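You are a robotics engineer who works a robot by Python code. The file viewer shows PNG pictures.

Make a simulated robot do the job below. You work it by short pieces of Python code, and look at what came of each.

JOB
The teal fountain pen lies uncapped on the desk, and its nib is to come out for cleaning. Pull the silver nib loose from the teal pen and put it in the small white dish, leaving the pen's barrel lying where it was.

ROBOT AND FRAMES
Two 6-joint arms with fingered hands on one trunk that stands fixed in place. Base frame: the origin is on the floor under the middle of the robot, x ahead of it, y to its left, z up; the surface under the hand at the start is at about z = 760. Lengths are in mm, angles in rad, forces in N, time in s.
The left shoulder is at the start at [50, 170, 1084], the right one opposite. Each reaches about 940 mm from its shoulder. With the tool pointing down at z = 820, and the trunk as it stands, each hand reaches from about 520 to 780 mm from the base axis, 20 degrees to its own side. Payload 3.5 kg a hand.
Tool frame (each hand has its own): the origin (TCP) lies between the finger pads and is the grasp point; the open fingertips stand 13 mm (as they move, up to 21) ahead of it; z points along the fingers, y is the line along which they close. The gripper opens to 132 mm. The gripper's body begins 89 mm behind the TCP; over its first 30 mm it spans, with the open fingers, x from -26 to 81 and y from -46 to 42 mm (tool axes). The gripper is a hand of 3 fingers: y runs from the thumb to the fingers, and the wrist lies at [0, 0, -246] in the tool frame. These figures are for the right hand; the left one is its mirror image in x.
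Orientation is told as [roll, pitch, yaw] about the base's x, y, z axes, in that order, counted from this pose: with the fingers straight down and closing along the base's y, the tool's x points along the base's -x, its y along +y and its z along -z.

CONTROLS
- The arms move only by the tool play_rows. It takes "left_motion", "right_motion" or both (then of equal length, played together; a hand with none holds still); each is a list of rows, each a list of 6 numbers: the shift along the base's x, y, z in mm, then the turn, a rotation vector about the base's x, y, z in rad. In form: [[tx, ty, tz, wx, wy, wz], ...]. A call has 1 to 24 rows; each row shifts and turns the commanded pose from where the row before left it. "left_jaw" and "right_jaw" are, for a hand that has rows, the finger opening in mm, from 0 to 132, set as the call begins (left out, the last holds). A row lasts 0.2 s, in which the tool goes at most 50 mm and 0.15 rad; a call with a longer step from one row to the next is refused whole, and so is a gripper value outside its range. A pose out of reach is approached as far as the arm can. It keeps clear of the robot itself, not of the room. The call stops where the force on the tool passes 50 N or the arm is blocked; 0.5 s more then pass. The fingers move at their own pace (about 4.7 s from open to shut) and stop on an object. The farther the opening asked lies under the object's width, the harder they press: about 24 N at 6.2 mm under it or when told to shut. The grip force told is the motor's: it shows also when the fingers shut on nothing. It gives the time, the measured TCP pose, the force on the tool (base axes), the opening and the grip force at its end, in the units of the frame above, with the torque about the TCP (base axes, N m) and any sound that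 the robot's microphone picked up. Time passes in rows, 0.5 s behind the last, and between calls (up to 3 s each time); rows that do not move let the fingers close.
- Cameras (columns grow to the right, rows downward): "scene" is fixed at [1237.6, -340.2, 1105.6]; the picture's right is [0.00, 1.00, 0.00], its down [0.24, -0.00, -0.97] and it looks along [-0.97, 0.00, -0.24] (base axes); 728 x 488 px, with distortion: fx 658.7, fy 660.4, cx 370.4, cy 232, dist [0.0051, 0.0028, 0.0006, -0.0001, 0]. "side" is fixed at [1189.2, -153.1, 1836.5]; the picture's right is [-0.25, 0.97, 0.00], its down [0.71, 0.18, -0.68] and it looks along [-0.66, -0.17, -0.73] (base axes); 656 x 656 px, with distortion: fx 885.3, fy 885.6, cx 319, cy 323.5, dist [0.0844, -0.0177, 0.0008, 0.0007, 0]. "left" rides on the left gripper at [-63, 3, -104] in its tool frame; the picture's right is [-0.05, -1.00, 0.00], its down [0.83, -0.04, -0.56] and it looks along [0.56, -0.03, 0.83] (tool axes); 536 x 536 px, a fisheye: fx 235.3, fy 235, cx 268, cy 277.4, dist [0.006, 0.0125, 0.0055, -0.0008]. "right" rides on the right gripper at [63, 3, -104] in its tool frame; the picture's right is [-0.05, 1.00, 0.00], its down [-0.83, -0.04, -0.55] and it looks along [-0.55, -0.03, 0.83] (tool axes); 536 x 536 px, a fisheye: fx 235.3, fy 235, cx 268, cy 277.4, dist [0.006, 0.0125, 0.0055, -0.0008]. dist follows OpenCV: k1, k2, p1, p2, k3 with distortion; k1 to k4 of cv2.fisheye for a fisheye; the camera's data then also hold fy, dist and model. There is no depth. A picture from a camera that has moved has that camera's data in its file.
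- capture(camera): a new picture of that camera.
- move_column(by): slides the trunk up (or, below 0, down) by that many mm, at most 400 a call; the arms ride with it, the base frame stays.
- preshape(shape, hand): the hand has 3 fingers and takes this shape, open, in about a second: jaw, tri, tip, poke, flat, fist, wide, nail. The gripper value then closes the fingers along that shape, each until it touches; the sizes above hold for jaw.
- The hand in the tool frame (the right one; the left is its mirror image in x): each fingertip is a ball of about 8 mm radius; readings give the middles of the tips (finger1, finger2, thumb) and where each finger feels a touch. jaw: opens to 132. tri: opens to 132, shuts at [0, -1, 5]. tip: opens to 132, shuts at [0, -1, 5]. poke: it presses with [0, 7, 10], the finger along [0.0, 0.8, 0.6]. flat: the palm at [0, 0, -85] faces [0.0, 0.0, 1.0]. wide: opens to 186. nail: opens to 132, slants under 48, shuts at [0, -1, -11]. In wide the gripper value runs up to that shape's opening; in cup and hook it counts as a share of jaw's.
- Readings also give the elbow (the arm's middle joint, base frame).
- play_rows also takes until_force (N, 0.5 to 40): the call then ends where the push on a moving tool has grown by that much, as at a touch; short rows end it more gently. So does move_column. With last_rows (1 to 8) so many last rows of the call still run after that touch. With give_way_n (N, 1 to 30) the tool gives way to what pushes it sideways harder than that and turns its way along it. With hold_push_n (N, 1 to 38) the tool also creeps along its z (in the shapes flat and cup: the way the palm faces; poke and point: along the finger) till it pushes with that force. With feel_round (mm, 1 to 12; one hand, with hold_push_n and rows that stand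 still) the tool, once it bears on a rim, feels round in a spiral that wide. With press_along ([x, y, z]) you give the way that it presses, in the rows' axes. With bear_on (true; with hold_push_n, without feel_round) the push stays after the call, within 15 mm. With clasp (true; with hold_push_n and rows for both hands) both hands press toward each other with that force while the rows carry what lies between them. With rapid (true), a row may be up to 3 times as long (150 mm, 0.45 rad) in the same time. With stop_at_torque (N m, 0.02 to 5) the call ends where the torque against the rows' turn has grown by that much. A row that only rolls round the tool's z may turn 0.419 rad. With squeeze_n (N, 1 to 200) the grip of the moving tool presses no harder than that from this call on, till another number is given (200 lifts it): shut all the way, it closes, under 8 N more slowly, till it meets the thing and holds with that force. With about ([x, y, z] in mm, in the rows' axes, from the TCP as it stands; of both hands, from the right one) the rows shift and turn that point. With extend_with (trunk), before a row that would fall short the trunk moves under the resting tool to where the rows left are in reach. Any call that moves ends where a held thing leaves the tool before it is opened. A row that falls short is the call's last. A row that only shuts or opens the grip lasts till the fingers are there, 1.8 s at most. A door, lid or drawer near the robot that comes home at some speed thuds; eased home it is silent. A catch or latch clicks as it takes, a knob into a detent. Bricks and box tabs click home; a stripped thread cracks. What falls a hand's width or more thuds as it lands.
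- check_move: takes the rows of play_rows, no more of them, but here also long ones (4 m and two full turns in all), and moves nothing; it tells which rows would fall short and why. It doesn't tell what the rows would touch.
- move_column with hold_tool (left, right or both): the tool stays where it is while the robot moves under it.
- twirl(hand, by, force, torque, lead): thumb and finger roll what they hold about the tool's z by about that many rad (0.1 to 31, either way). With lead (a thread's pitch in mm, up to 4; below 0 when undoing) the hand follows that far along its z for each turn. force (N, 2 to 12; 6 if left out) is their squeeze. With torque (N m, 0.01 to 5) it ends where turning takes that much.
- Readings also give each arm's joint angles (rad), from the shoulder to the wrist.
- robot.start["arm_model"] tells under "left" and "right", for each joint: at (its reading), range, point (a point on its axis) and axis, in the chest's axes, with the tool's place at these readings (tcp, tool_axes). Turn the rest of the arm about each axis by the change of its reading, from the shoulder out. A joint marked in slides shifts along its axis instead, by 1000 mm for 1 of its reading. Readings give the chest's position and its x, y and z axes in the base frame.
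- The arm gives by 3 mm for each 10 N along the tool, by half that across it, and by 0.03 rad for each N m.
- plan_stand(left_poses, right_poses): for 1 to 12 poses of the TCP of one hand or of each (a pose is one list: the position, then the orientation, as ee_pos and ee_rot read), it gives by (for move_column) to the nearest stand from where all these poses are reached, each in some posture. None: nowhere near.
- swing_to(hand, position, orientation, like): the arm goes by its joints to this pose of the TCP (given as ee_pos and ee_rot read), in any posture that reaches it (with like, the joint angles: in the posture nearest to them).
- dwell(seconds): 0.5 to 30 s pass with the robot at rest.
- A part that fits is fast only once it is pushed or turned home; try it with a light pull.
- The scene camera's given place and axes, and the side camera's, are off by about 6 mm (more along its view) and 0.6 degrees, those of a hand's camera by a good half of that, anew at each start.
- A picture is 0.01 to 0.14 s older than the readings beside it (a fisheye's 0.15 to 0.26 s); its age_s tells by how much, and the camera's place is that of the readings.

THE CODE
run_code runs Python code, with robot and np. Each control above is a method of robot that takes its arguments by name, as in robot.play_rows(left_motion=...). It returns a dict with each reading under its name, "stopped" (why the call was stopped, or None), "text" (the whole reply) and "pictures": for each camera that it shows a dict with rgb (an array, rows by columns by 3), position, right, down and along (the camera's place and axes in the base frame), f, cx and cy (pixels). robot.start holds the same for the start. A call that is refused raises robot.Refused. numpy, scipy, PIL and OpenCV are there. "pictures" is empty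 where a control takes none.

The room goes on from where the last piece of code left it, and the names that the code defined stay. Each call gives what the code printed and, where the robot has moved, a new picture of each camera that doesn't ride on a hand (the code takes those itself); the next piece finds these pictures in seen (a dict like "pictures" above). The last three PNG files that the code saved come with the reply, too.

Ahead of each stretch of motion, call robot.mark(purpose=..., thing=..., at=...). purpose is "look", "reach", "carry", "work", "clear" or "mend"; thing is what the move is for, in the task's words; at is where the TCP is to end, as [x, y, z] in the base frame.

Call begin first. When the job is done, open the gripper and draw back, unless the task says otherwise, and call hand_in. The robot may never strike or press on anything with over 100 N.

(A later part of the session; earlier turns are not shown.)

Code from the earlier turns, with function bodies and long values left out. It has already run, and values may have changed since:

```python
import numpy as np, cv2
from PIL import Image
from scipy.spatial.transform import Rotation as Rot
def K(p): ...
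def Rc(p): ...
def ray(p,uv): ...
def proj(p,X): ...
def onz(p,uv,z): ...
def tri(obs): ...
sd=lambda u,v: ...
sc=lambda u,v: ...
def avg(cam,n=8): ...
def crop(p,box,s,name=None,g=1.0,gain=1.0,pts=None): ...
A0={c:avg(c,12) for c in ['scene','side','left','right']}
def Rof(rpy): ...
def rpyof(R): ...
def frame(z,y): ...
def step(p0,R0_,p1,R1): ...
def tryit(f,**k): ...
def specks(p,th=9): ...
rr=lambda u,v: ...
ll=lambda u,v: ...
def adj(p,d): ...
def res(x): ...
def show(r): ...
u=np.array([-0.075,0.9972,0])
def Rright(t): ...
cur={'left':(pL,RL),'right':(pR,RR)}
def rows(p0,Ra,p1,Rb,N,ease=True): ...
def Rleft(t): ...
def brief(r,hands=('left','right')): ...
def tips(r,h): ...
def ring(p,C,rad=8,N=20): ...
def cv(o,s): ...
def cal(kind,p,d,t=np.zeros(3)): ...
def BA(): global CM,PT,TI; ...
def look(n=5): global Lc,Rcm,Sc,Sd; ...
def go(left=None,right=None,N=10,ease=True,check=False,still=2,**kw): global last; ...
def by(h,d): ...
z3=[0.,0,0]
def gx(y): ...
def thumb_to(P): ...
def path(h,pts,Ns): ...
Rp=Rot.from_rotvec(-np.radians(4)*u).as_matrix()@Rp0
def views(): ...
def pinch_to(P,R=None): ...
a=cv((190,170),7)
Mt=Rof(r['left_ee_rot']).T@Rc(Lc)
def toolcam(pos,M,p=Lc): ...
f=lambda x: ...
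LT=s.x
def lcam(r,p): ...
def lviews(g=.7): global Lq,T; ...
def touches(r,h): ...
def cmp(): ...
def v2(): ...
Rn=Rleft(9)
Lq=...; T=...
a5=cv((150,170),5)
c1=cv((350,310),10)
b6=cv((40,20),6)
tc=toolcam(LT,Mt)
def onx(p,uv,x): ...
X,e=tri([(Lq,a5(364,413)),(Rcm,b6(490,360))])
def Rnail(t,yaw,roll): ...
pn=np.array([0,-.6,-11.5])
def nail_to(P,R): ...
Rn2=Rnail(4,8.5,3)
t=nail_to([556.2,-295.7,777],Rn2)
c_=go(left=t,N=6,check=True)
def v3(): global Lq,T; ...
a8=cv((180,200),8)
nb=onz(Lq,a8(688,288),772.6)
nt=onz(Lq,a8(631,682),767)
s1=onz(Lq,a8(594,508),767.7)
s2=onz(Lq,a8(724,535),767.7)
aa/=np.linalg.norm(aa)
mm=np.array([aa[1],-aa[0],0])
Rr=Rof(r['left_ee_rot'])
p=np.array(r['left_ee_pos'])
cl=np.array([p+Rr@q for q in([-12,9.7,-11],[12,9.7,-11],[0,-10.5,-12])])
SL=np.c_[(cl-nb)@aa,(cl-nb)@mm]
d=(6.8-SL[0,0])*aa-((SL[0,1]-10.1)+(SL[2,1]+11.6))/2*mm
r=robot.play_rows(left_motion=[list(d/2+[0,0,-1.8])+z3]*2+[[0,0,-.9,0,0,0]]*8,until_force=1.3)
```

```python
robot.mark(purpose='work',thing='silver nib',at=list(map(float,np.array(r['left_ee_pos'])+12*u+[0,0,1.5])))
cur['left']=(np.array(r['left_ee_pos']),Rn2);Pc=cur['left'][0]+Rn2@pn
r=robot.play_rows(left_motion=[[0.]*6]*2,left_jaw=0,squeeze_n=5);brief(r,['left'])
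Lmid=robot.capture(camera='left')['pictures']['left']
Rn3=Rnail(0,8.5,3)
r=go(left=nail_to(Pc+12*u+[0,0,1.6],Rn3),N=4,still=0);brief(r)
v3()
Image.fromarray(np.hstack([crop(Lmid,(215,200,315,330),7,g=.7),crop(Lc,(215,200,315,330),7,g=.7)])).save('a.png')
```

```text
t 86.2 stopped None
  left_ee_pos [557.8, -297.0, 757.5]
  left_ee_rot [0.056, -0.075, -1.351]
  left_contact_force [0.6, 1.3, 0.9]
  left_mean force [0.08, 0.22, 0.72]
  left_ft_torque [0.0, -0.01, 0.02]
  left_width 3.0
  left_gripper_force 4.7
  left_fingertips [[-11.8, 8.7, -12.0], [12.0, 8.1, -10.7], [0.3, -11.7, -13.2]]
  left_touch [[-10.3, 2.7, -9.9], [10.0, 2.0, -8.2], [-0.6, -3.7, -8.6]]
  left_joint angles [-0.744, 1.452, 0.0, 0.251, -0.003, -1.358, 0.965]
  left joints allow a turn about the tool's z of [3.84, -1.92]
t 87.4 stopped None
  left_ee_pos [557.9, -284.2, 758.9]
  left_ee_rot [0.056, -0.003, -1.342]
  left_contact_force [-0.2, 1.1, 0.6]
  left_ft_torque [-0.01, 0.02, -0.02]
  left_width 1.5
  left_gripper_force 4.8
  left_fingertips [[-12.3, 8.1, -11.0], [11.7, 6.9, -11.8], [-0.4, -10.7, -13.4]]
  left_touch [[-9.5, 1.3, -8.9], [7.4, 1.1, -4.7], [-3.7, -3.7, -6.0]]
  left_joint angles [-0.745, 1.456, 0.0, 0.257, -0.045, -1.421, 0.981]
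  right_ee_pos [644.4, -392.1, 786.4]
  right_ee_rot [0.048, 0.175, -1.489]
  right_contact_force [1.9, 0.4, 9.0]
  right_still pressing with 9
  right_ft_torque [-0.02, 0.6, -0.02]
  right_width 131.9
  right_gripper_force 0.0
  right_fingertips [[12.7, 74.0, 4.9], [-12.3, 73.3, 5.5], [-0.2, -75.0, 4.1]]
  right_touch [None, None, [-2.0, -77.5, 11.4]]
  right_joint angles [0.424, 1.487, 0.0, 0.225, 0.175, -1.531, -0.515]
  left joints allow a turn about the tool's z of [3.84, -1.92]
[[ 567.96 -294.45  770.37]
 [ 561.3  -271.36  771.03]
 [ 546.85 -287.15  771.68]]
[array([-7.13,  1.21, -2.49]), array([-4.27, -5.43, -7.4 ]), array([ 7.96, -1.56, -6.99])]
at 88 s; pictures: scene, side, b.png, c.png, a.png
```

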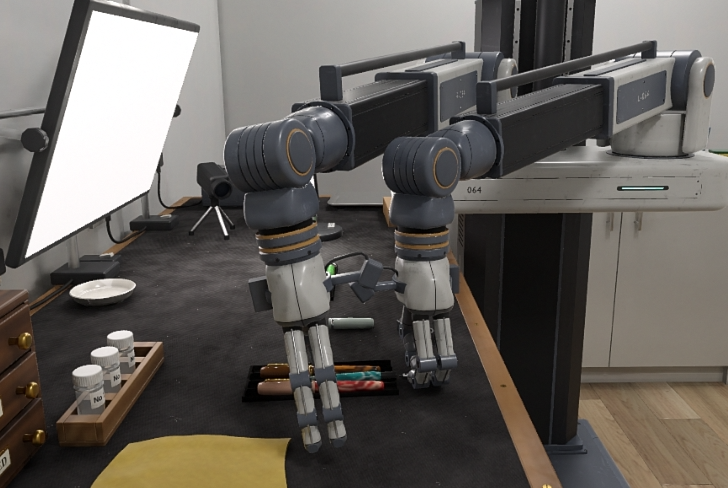

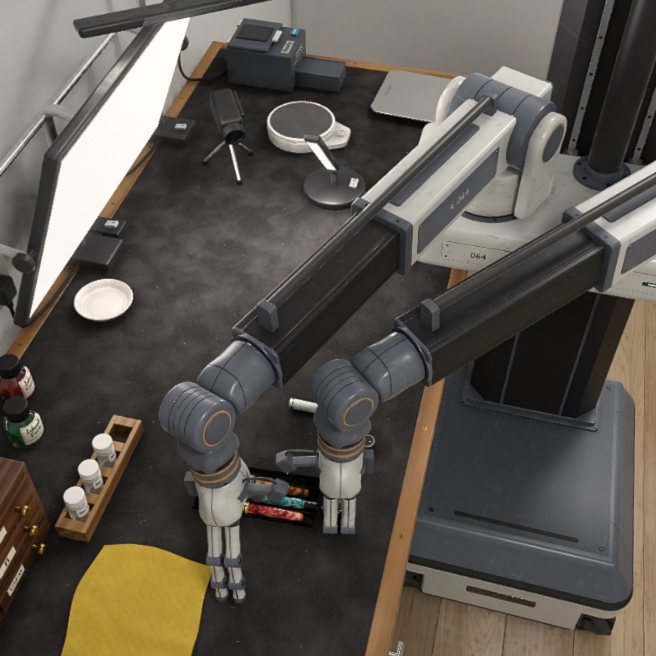

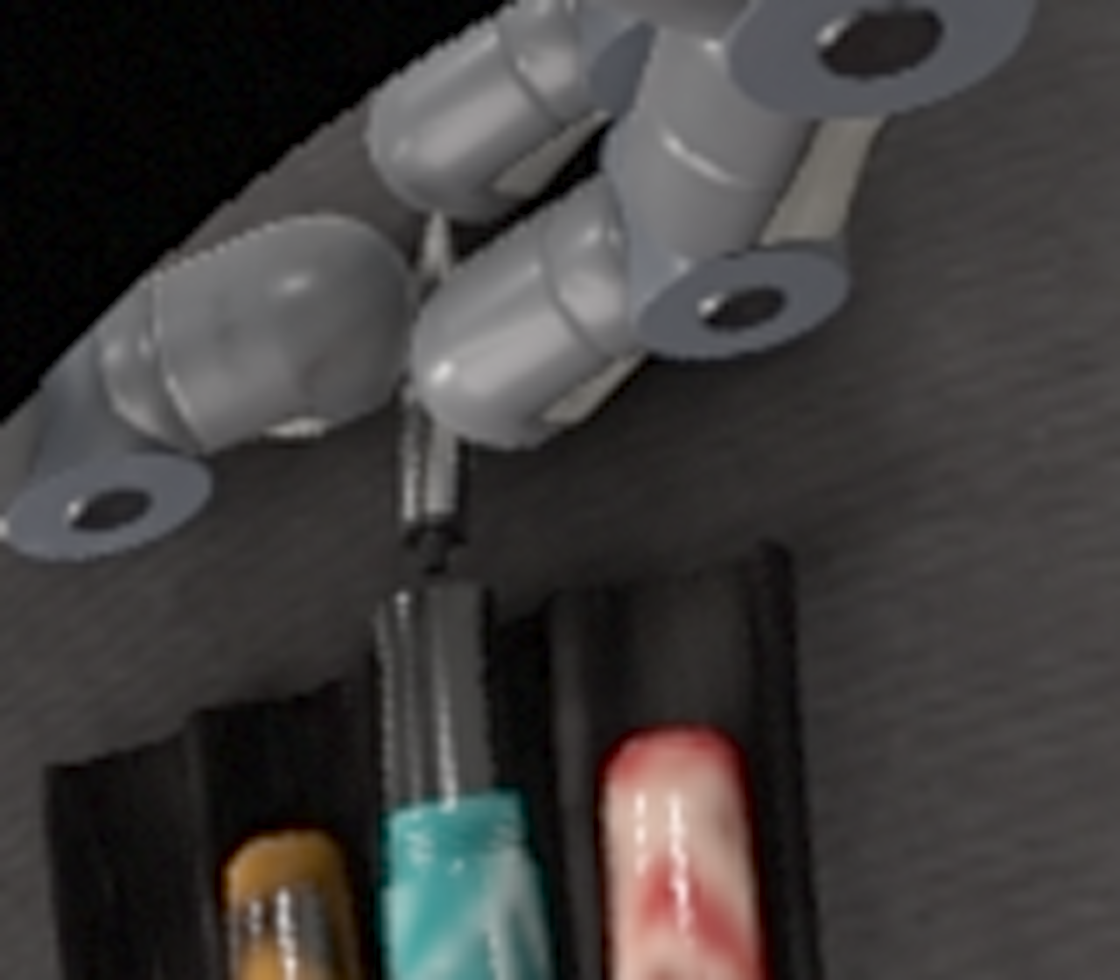

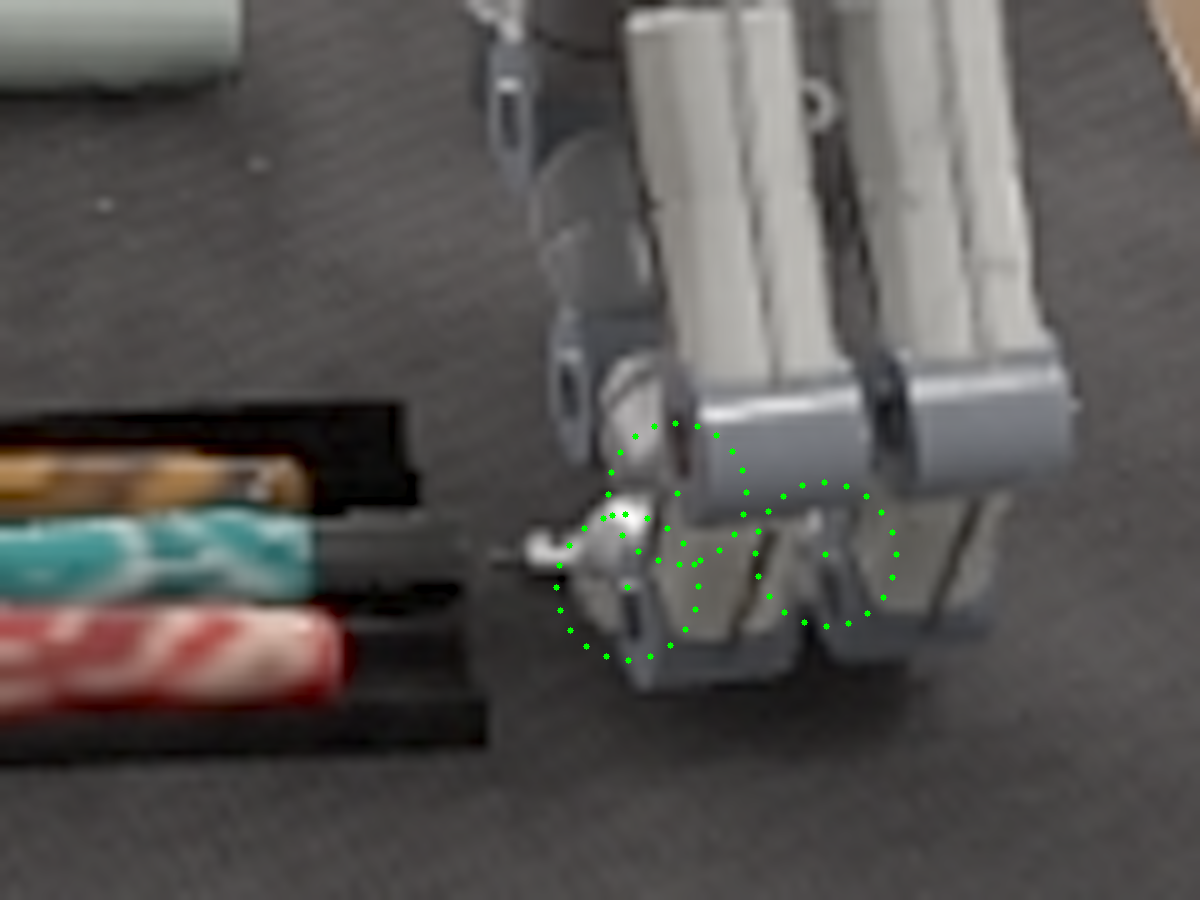

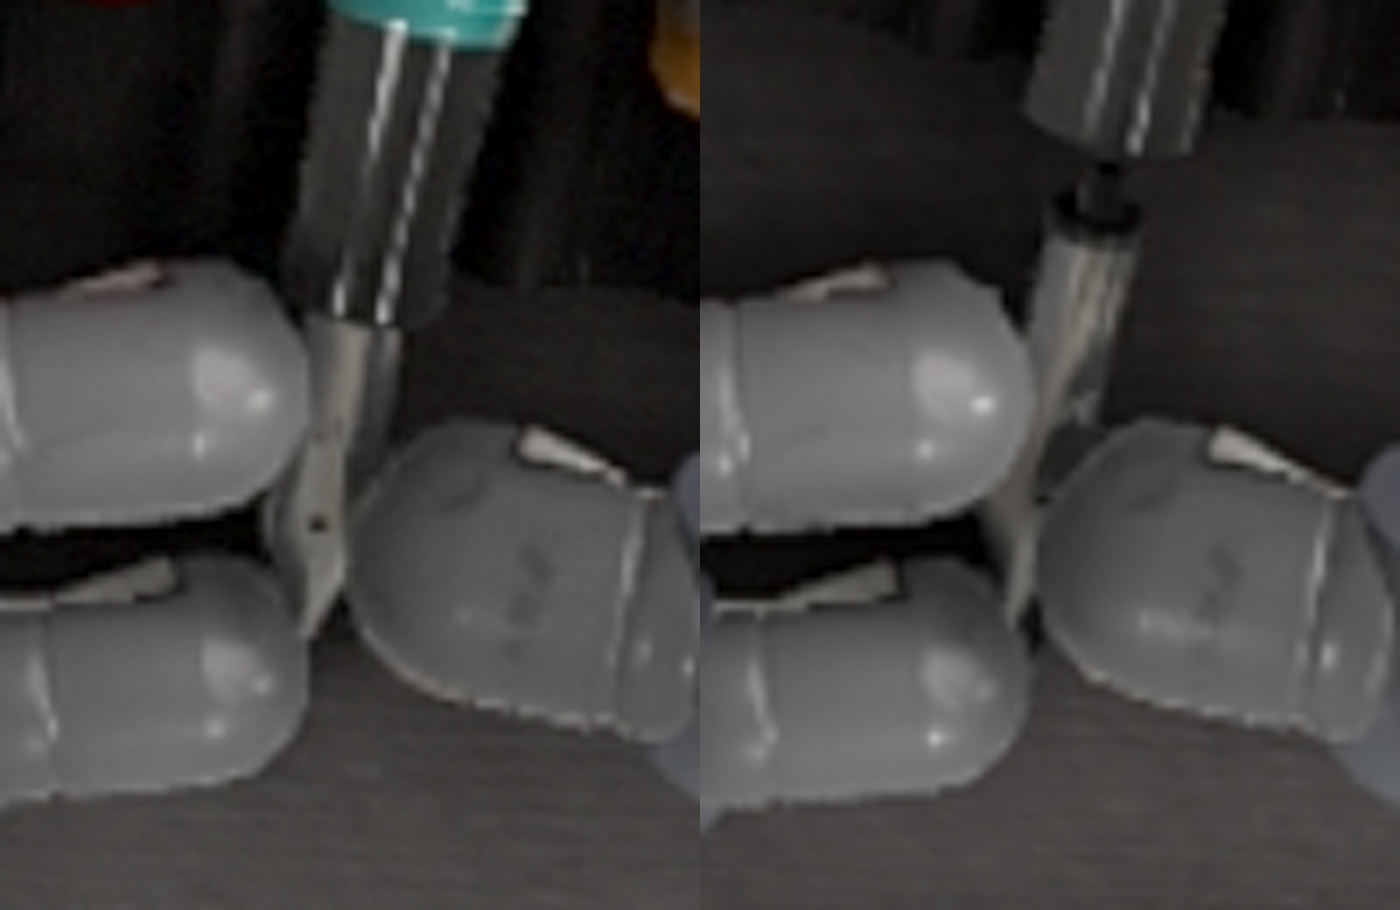

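```python
t=nail_to(Pc+38*u+[0,0,.3],Rnail(1,8.5,3))
robot.mark(purpose='carry',thing='silver nib',at=list(map(float,t[0])))
r=go(left=t,N=5,still=0);brief(r,['left'])
Lmid=robot.capture(camera='left')['pictures']['left']
if not r['stopped']:
    r=robot.play_rows(left_motion=[[0.]*6]*2,left_jaw=18);brief(r,['left'])
v3()
Image.fromarray(np.hstack([crop(Lmid,(215,200,315,330),7,g=.7),crop(Lc,(215,200,315,330),7,g=.7)])).save('a.png')
```

```text
t 88.8 stopped None
  left_ee_pos [556.2, -257.8, 760.1]
  left_ee_rot [0.054, -0.012, -1.342]
  left_contact_force [0.9, -0.1, -0.1]
  left_ft_torque [-0.03, 0.02, 0.02]
  left_width 1.5
  left_gripper_force 4.7
  left_fingertips [[-12.3, 8.1, -11.0], [11.7, 6.9, -11.8], [-0.4, -10.7, -13.4]]
  left_touch [[-9.6, 1.3, -9.1], [8.1, 0.7, -6.0], [-2.9, -4.9, -5.7]]
  left_joint angles [-0.717, 1.452, 0.0, 0.236, -0.037, -1.408, 0.951]
  left joints allow a turn about the tool's z of [3.84, -1.92]
t 90.2 stopped None
  left_ee_pos [556.1, -258.1, 760.1]
  left_ee_rot [0.054, -0.012, -1.342]
  left_contact_force [-0.4, -0.1, 0.2]
  left_mean force [-0.04, -0.02, -0.08]
  left_ft_torque [0.01, 0.0, -0.01]
  left_width 17.2
  left_gripper_force 0.1
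  left_fingertips [[-11.6, 16.9, -9.1], [11.2, 17.1, -11.4], [-0.8, -17.9, -12.3]]
  left_joint angles [-0.717, 1.452, 0.0, 0.237, -0.037, -1.41, 0.951]
  left joints allow a turn about the tool's z of [3.84, -1.92]
[[ 574.66 -265.56  770.24]
 [ 569.56 -243.32  772.27]
 [ 538.2  -262.95  771.42]]
[None, None, None]
at 90 s; pictures: scene, side, b.png, c.png, a.png
```

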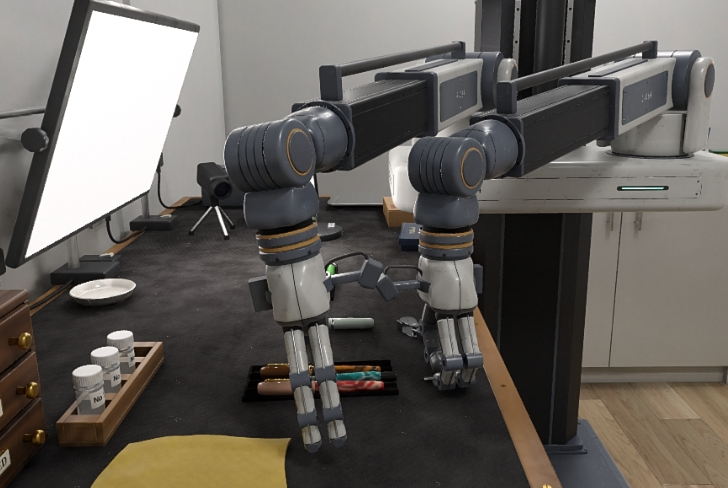

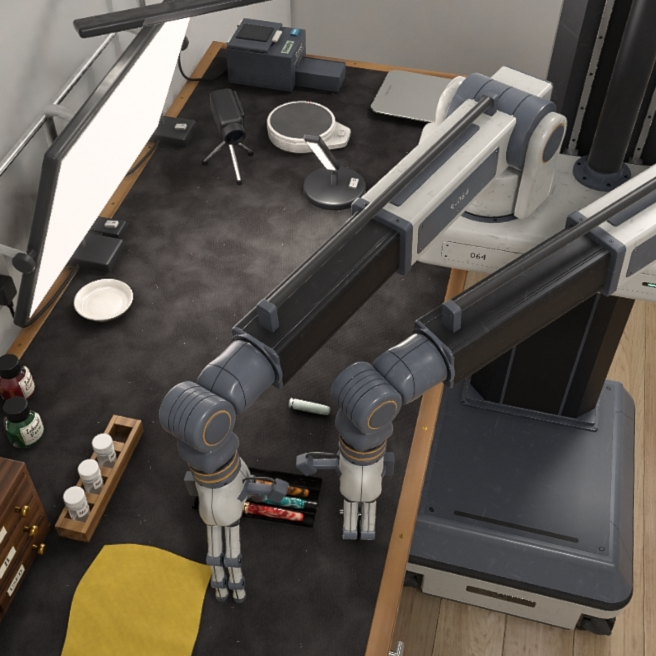

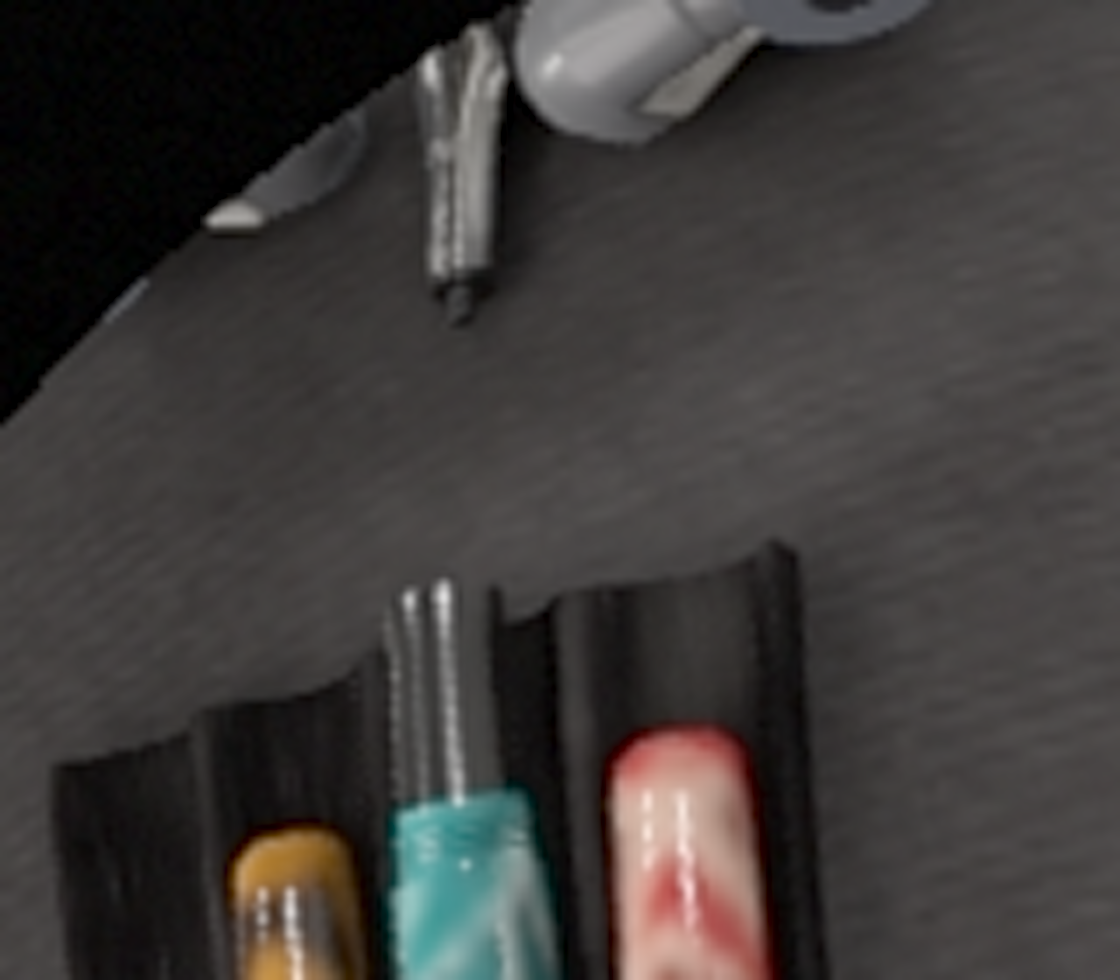

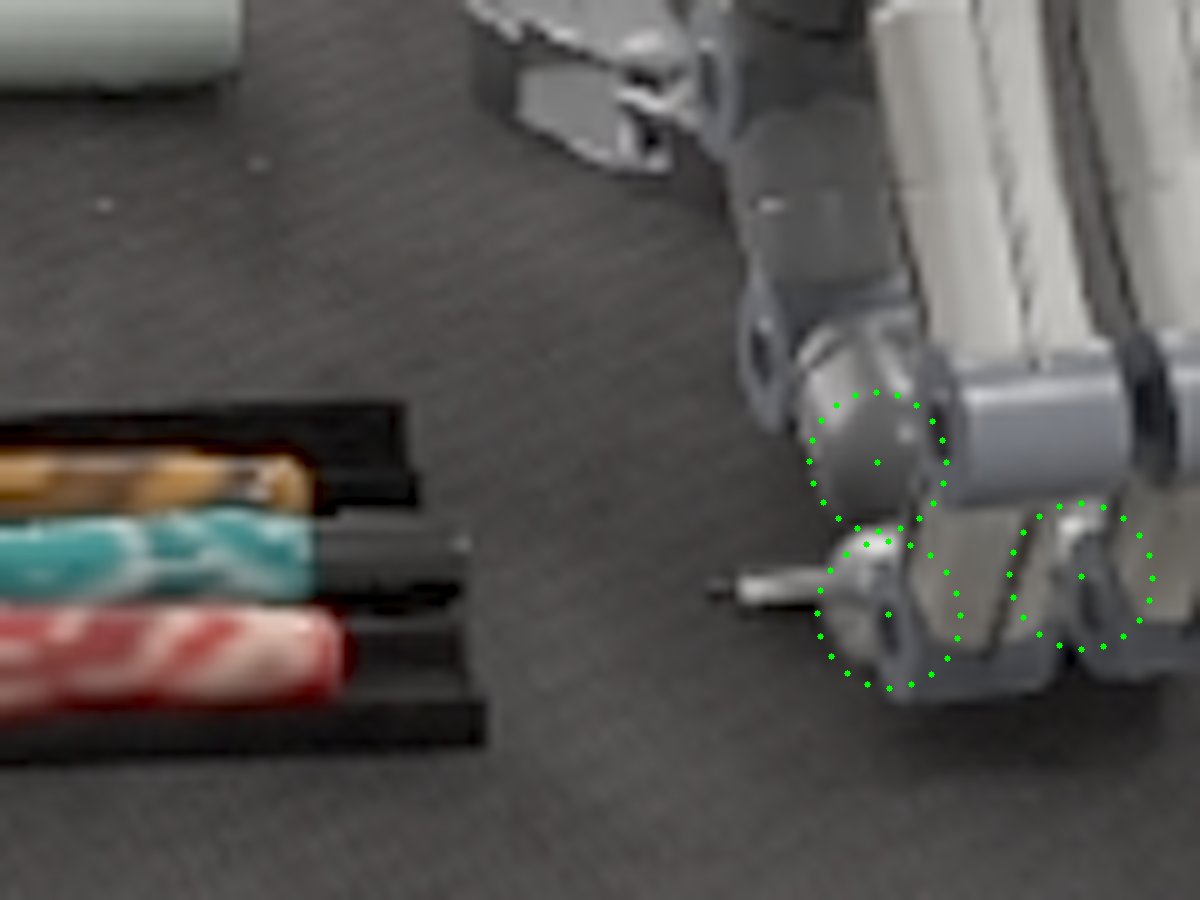

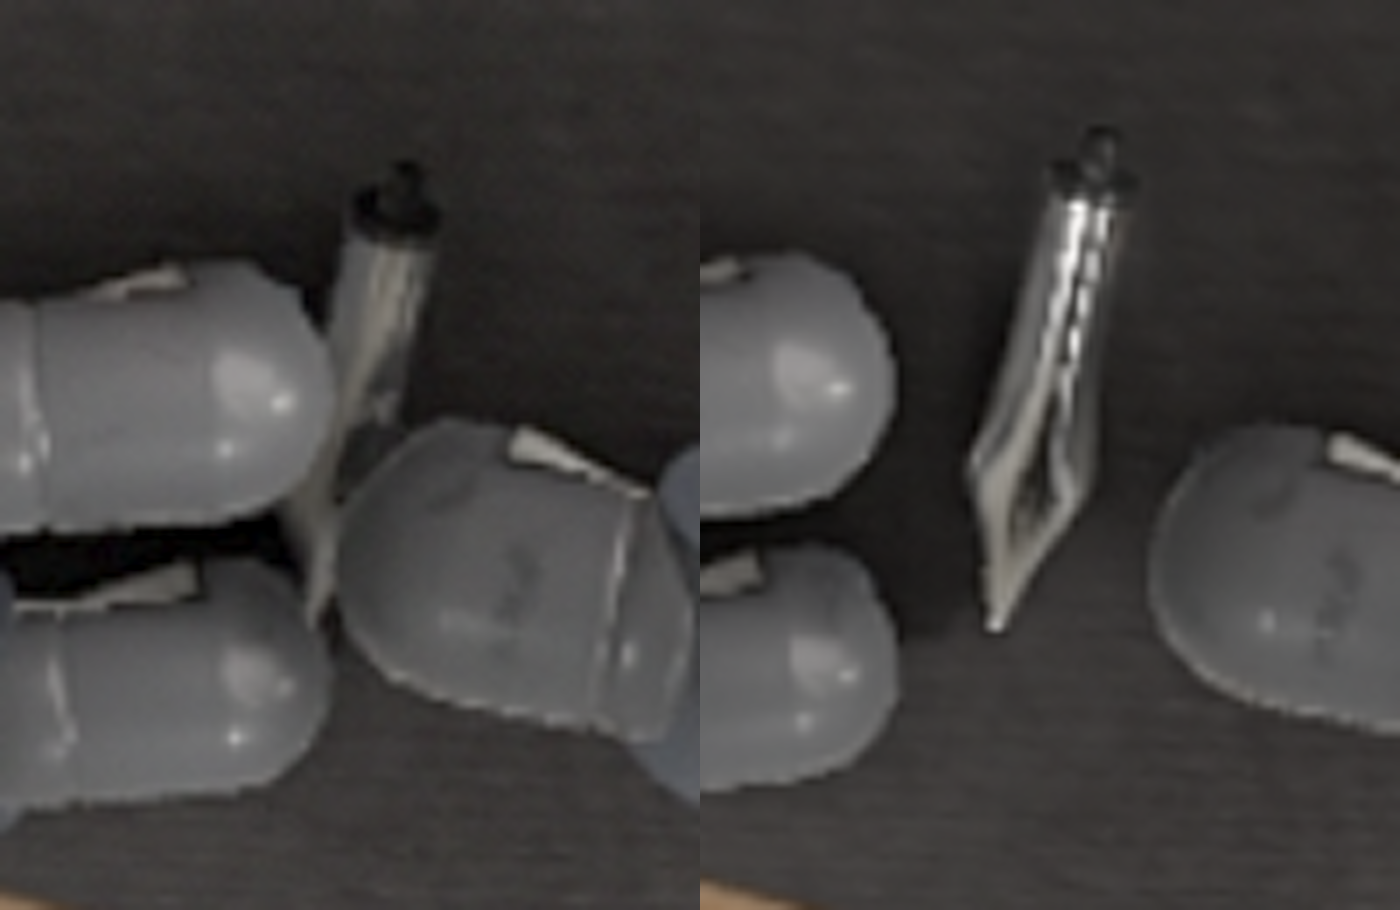

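```python
k7=cv((215,200),7)
N_rear=onz(Lq,k7(388,203),765.5);N_tip=onz(Lq,k7(294,632),765.5);N_sh=(onz(Lq,k7(267,465),763.5)+onz(Lq,k7(393,492),763.5))/2;N_nip=onz(Lq,k7(405,127),763.5)
print(N_nip,N_rear,N_sh,N_tip)
cur['left']=(np.array(r['left_ee_pos']),cur['left'][1]);cur['right']=(np.array(r['right_ee_pos'])-[0,0,3],Rp)
lm,le=path('left',[(cur['left'][0]+[0,0,18],None),(cur['left'][0]+[0,15,48],None),([540,-70,900],Rleft(42))],[2,2,10])
rm,re=path('right',[(cur['right'][0],None),(cur['right'][0]+[0,0,4],None),(cur['right'][0]+[0,0,18],None),thumb_to([gx(-345),-345,794]),thumb_to([gx(-306),-306,793]),thumb_to([gx(-301),-301,783])],[3,3,3,5,3,2])
lm+=[[0.]*6]*(len(rm)-len(lm))
c_=tryit(robot.check_move,left_motion=lm,right_motion=rm);print(c_)
if c_.startswith('every'):
    robot.mark(purpose='clear',thing='silver nib',at=[540,-70,900])
    r=robot.play_rows(left_motion=lm+[[0.]*6]*2,right_motion=rm+[[0.]*6]*2);cur['left']=le;cur['right']=re;brief(r)
    look();Lq=lcam(r,Lc);TR=tips(r,'right');print(TR[2])
    uv=proj(Lq,[563,-360,770])[0].astype(int);print(uv)
    crop(Lq,(uv[0]-50,uv[1]-55,uv[0]+50,uv[1]+65),9,'a.png',g=.6,pts=np.vstack([ring(Lq,TR[2]),TR[2]-[0,0,14]]))
    crop(Rcm,(60,150,280,400),5,'b.png',g=.6,pts=np.vstack([ring(Rcm,TR[2]),TR[2]-[0,0,14]]))
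    crop(Sc,(230,320,480,420),5,'c.png',g=.6)
```

```text
[ 557.73 -285.32  763.5 ] [ 557.41 -280.68  765.5 ] [ 555.36 -258.44  763.5 ] [ 554.59 -245.9   765.5 ]
every row is in reach
left fingertips at the last pose, as now bent (base frame): [[557.0, -71.0, 914.0], [555.0, -53.0, 899.0], [521.0, -64.0, 908.0]]
right fingertips at the last pose, as now bent (base frame): [[709.0, -278.0, 794.0], [711.0, -301.0, 790.0], [562.0, -301.0, 782.0]]
t 94.5 stopped None
  left_ee_pos [539.7, -69.3, 898.8]
  left_ee_rot [0.004, -0.732, -1.495]
  left_contact_force [-0.1, 0.6, -0.7]
  left_mean force [0.04, -0.03, -0.11]
  left_ft_torque [0.02, 0.02, 0.01]
  left_width 17.2
  left_gripper_force 0.1
  left_fingertips [[-11.6, 16.9, -9.1], [11.2, 17.1, -11.4], [-0.8, -17.9, -12.3]]
  left_joint angles [-0.157, 1.571, 0.0, 0.061, 0.717, -1.41, 0.175]
  right_ee_pos [637.3, -295.3, 792.1]
  right_ee_rot [0.069, 0.175, -1.485]
  right_contact_force [0.3, -0.4, -0.1]
  right_mean force [-0.3, 0.91, 0.04]
  right_ft_torque [-0.02, -0.01, -0.02]
  right_width 131.6
  right_gripper_force 0.0
  right_fingertips [[12.7, 74.0, 4.9], [-12.3, 73.3, 5.5], [-0.3, -75.0, 5.2]]
  right_joint angles [0.286, 1.491, 0.0, 0.18, 0.187, -1.491, -0.384]
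  left joints allow a turn about the tool's z of [3.142, -2.793]
  right joints allow a turn about the tool's z of [3.316, -2.618]
[ 562.98 -300.18  781.85]
[271  97]
at 95 s; pictures: scene, side, a.png, b.png, c.png
```

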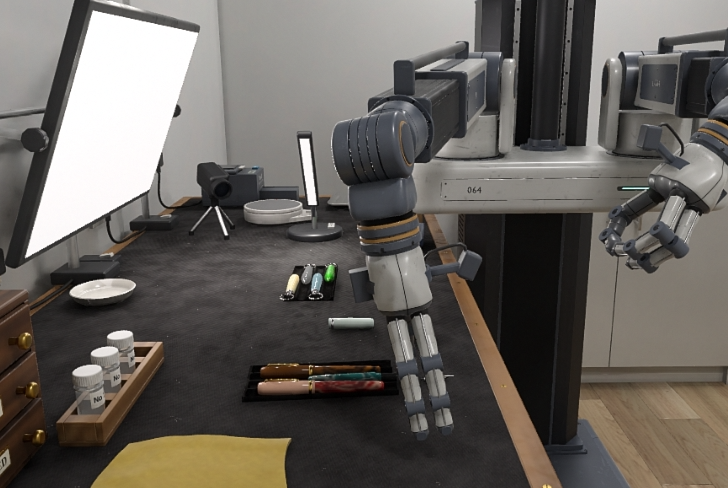

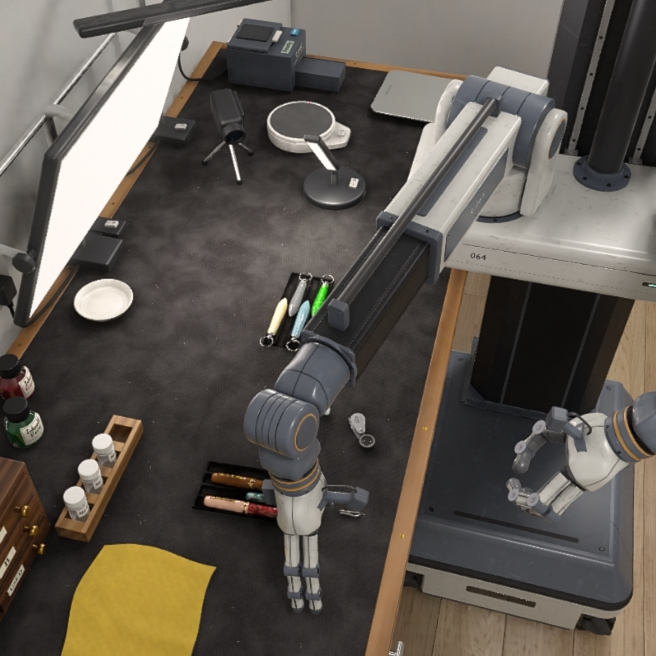

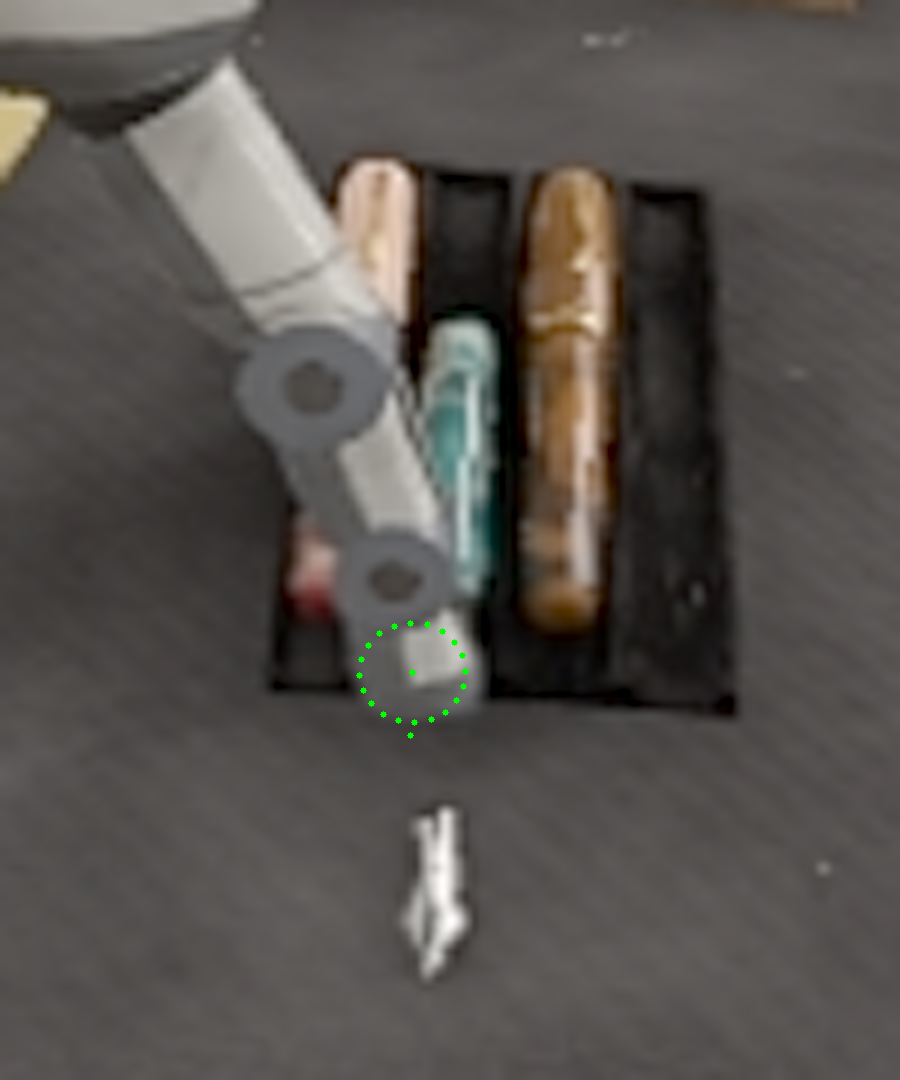

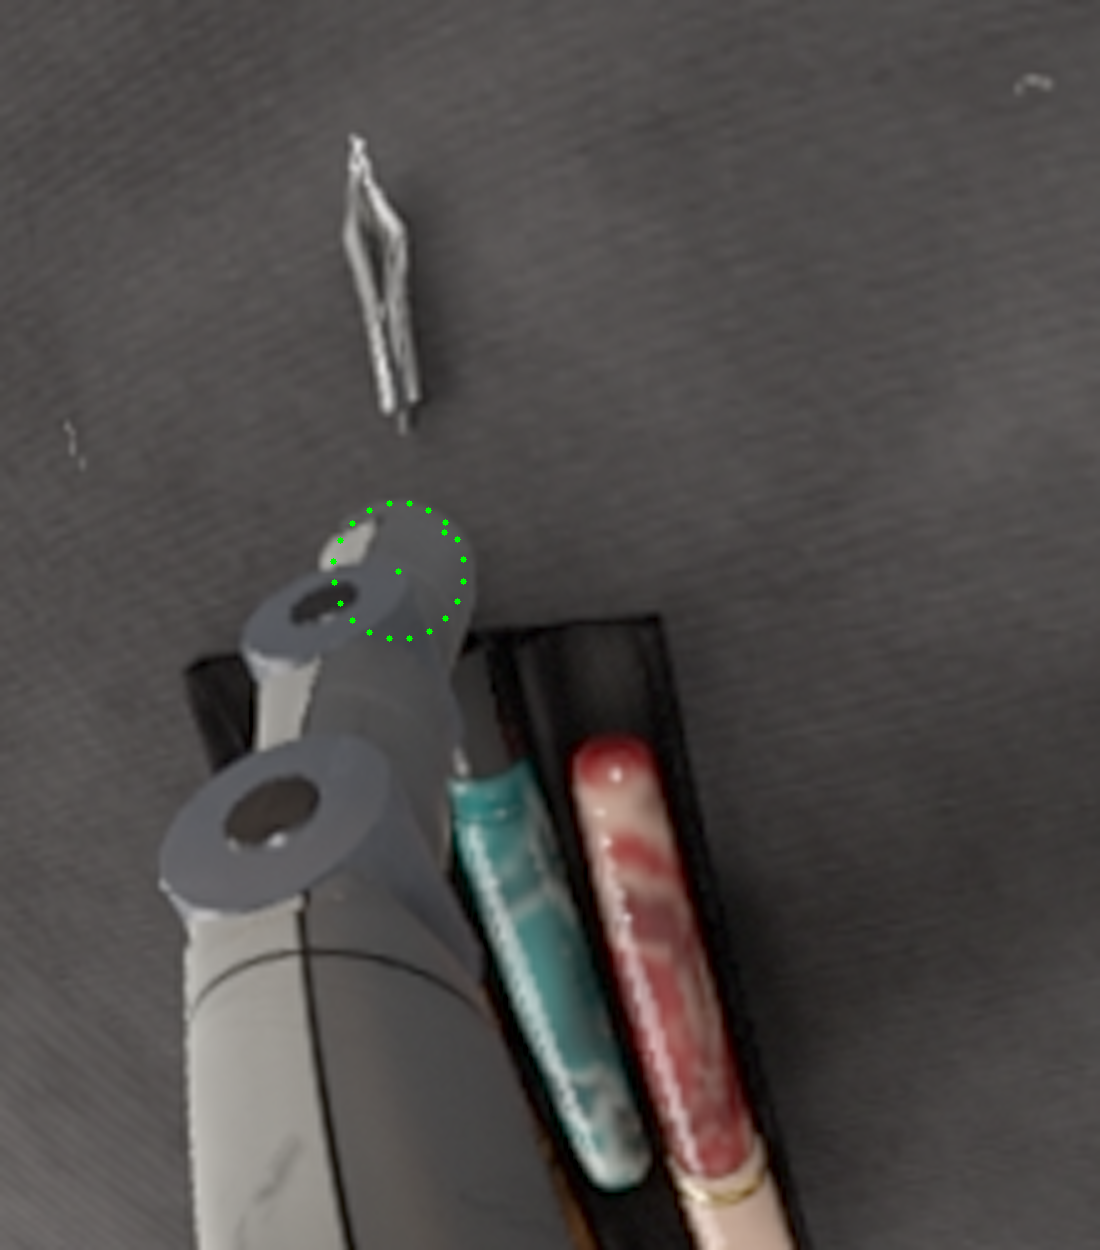

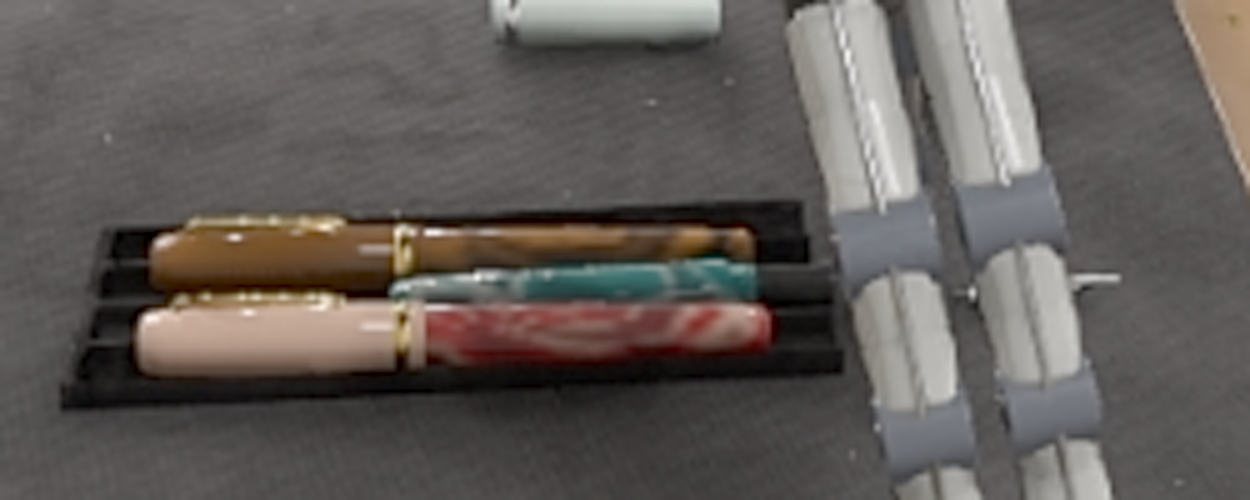

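```python
robot.mark(purpose='work',thing="teal pen's barrel",at=list(map(float,thumb_to([gx(-360)-1,-360,774])[0])))
rm,re=path('right',[thumb_to([gx(-302)-1.2,-302,777]),thumb_to([gx(-304)-1.4,-304,774.3]),thumb_to([gx(-360)-1.0,-360,774.3])],[2,1,12])
r=robot.play_rows(right_motion=rm+[[0.]*6],until_force=3);cur['right']=re;brief(r,['right'])
look();Lq=lcam(r,Lc);TR=tips(r,'right');print(TR[2])
crop(Lq,(uv[0]-50,uv[1]-55,uv[0]+50,uv[1]+65),9,'a.png',g=.6)
crop(Rcm,(60,50,280,400),3,'b.png',g=.6)
Image.fromarray(np.vstack([crop(A0['scene'],(230,350,470,410),6,g=.6),crop(Sc,(230,350,470,410),6,g=.6)])).save('c.png')
```

```text
t 97.9 stopped None
  right_ee_pos [640.0, -355.4, 783.8]
  right_ee_rot [0.069, 0.175, -1.485]
  right_contact_force [0.3, -0.1, -0.1]
  right_ft_torque [0.01, 0.01, -0.03]
  right_width 131.6
  right_gripper_force 0.0
  right_fingertips [[12.7, 74.0, 4.9], [-12.3, 73.3, 5.5], [-0.3, -75.0, 5.2]]
  right_joint angles [0.379, 1.48, 0.0, 0.202, 0.187, -1.497, -0.475]
  right joints allow a turn about the tool's z of [3.491, -2.443]
[ 565.68 -360.28  773.55]
at 98 s; pictures: scene, side, a.png, b.png, c.png
```

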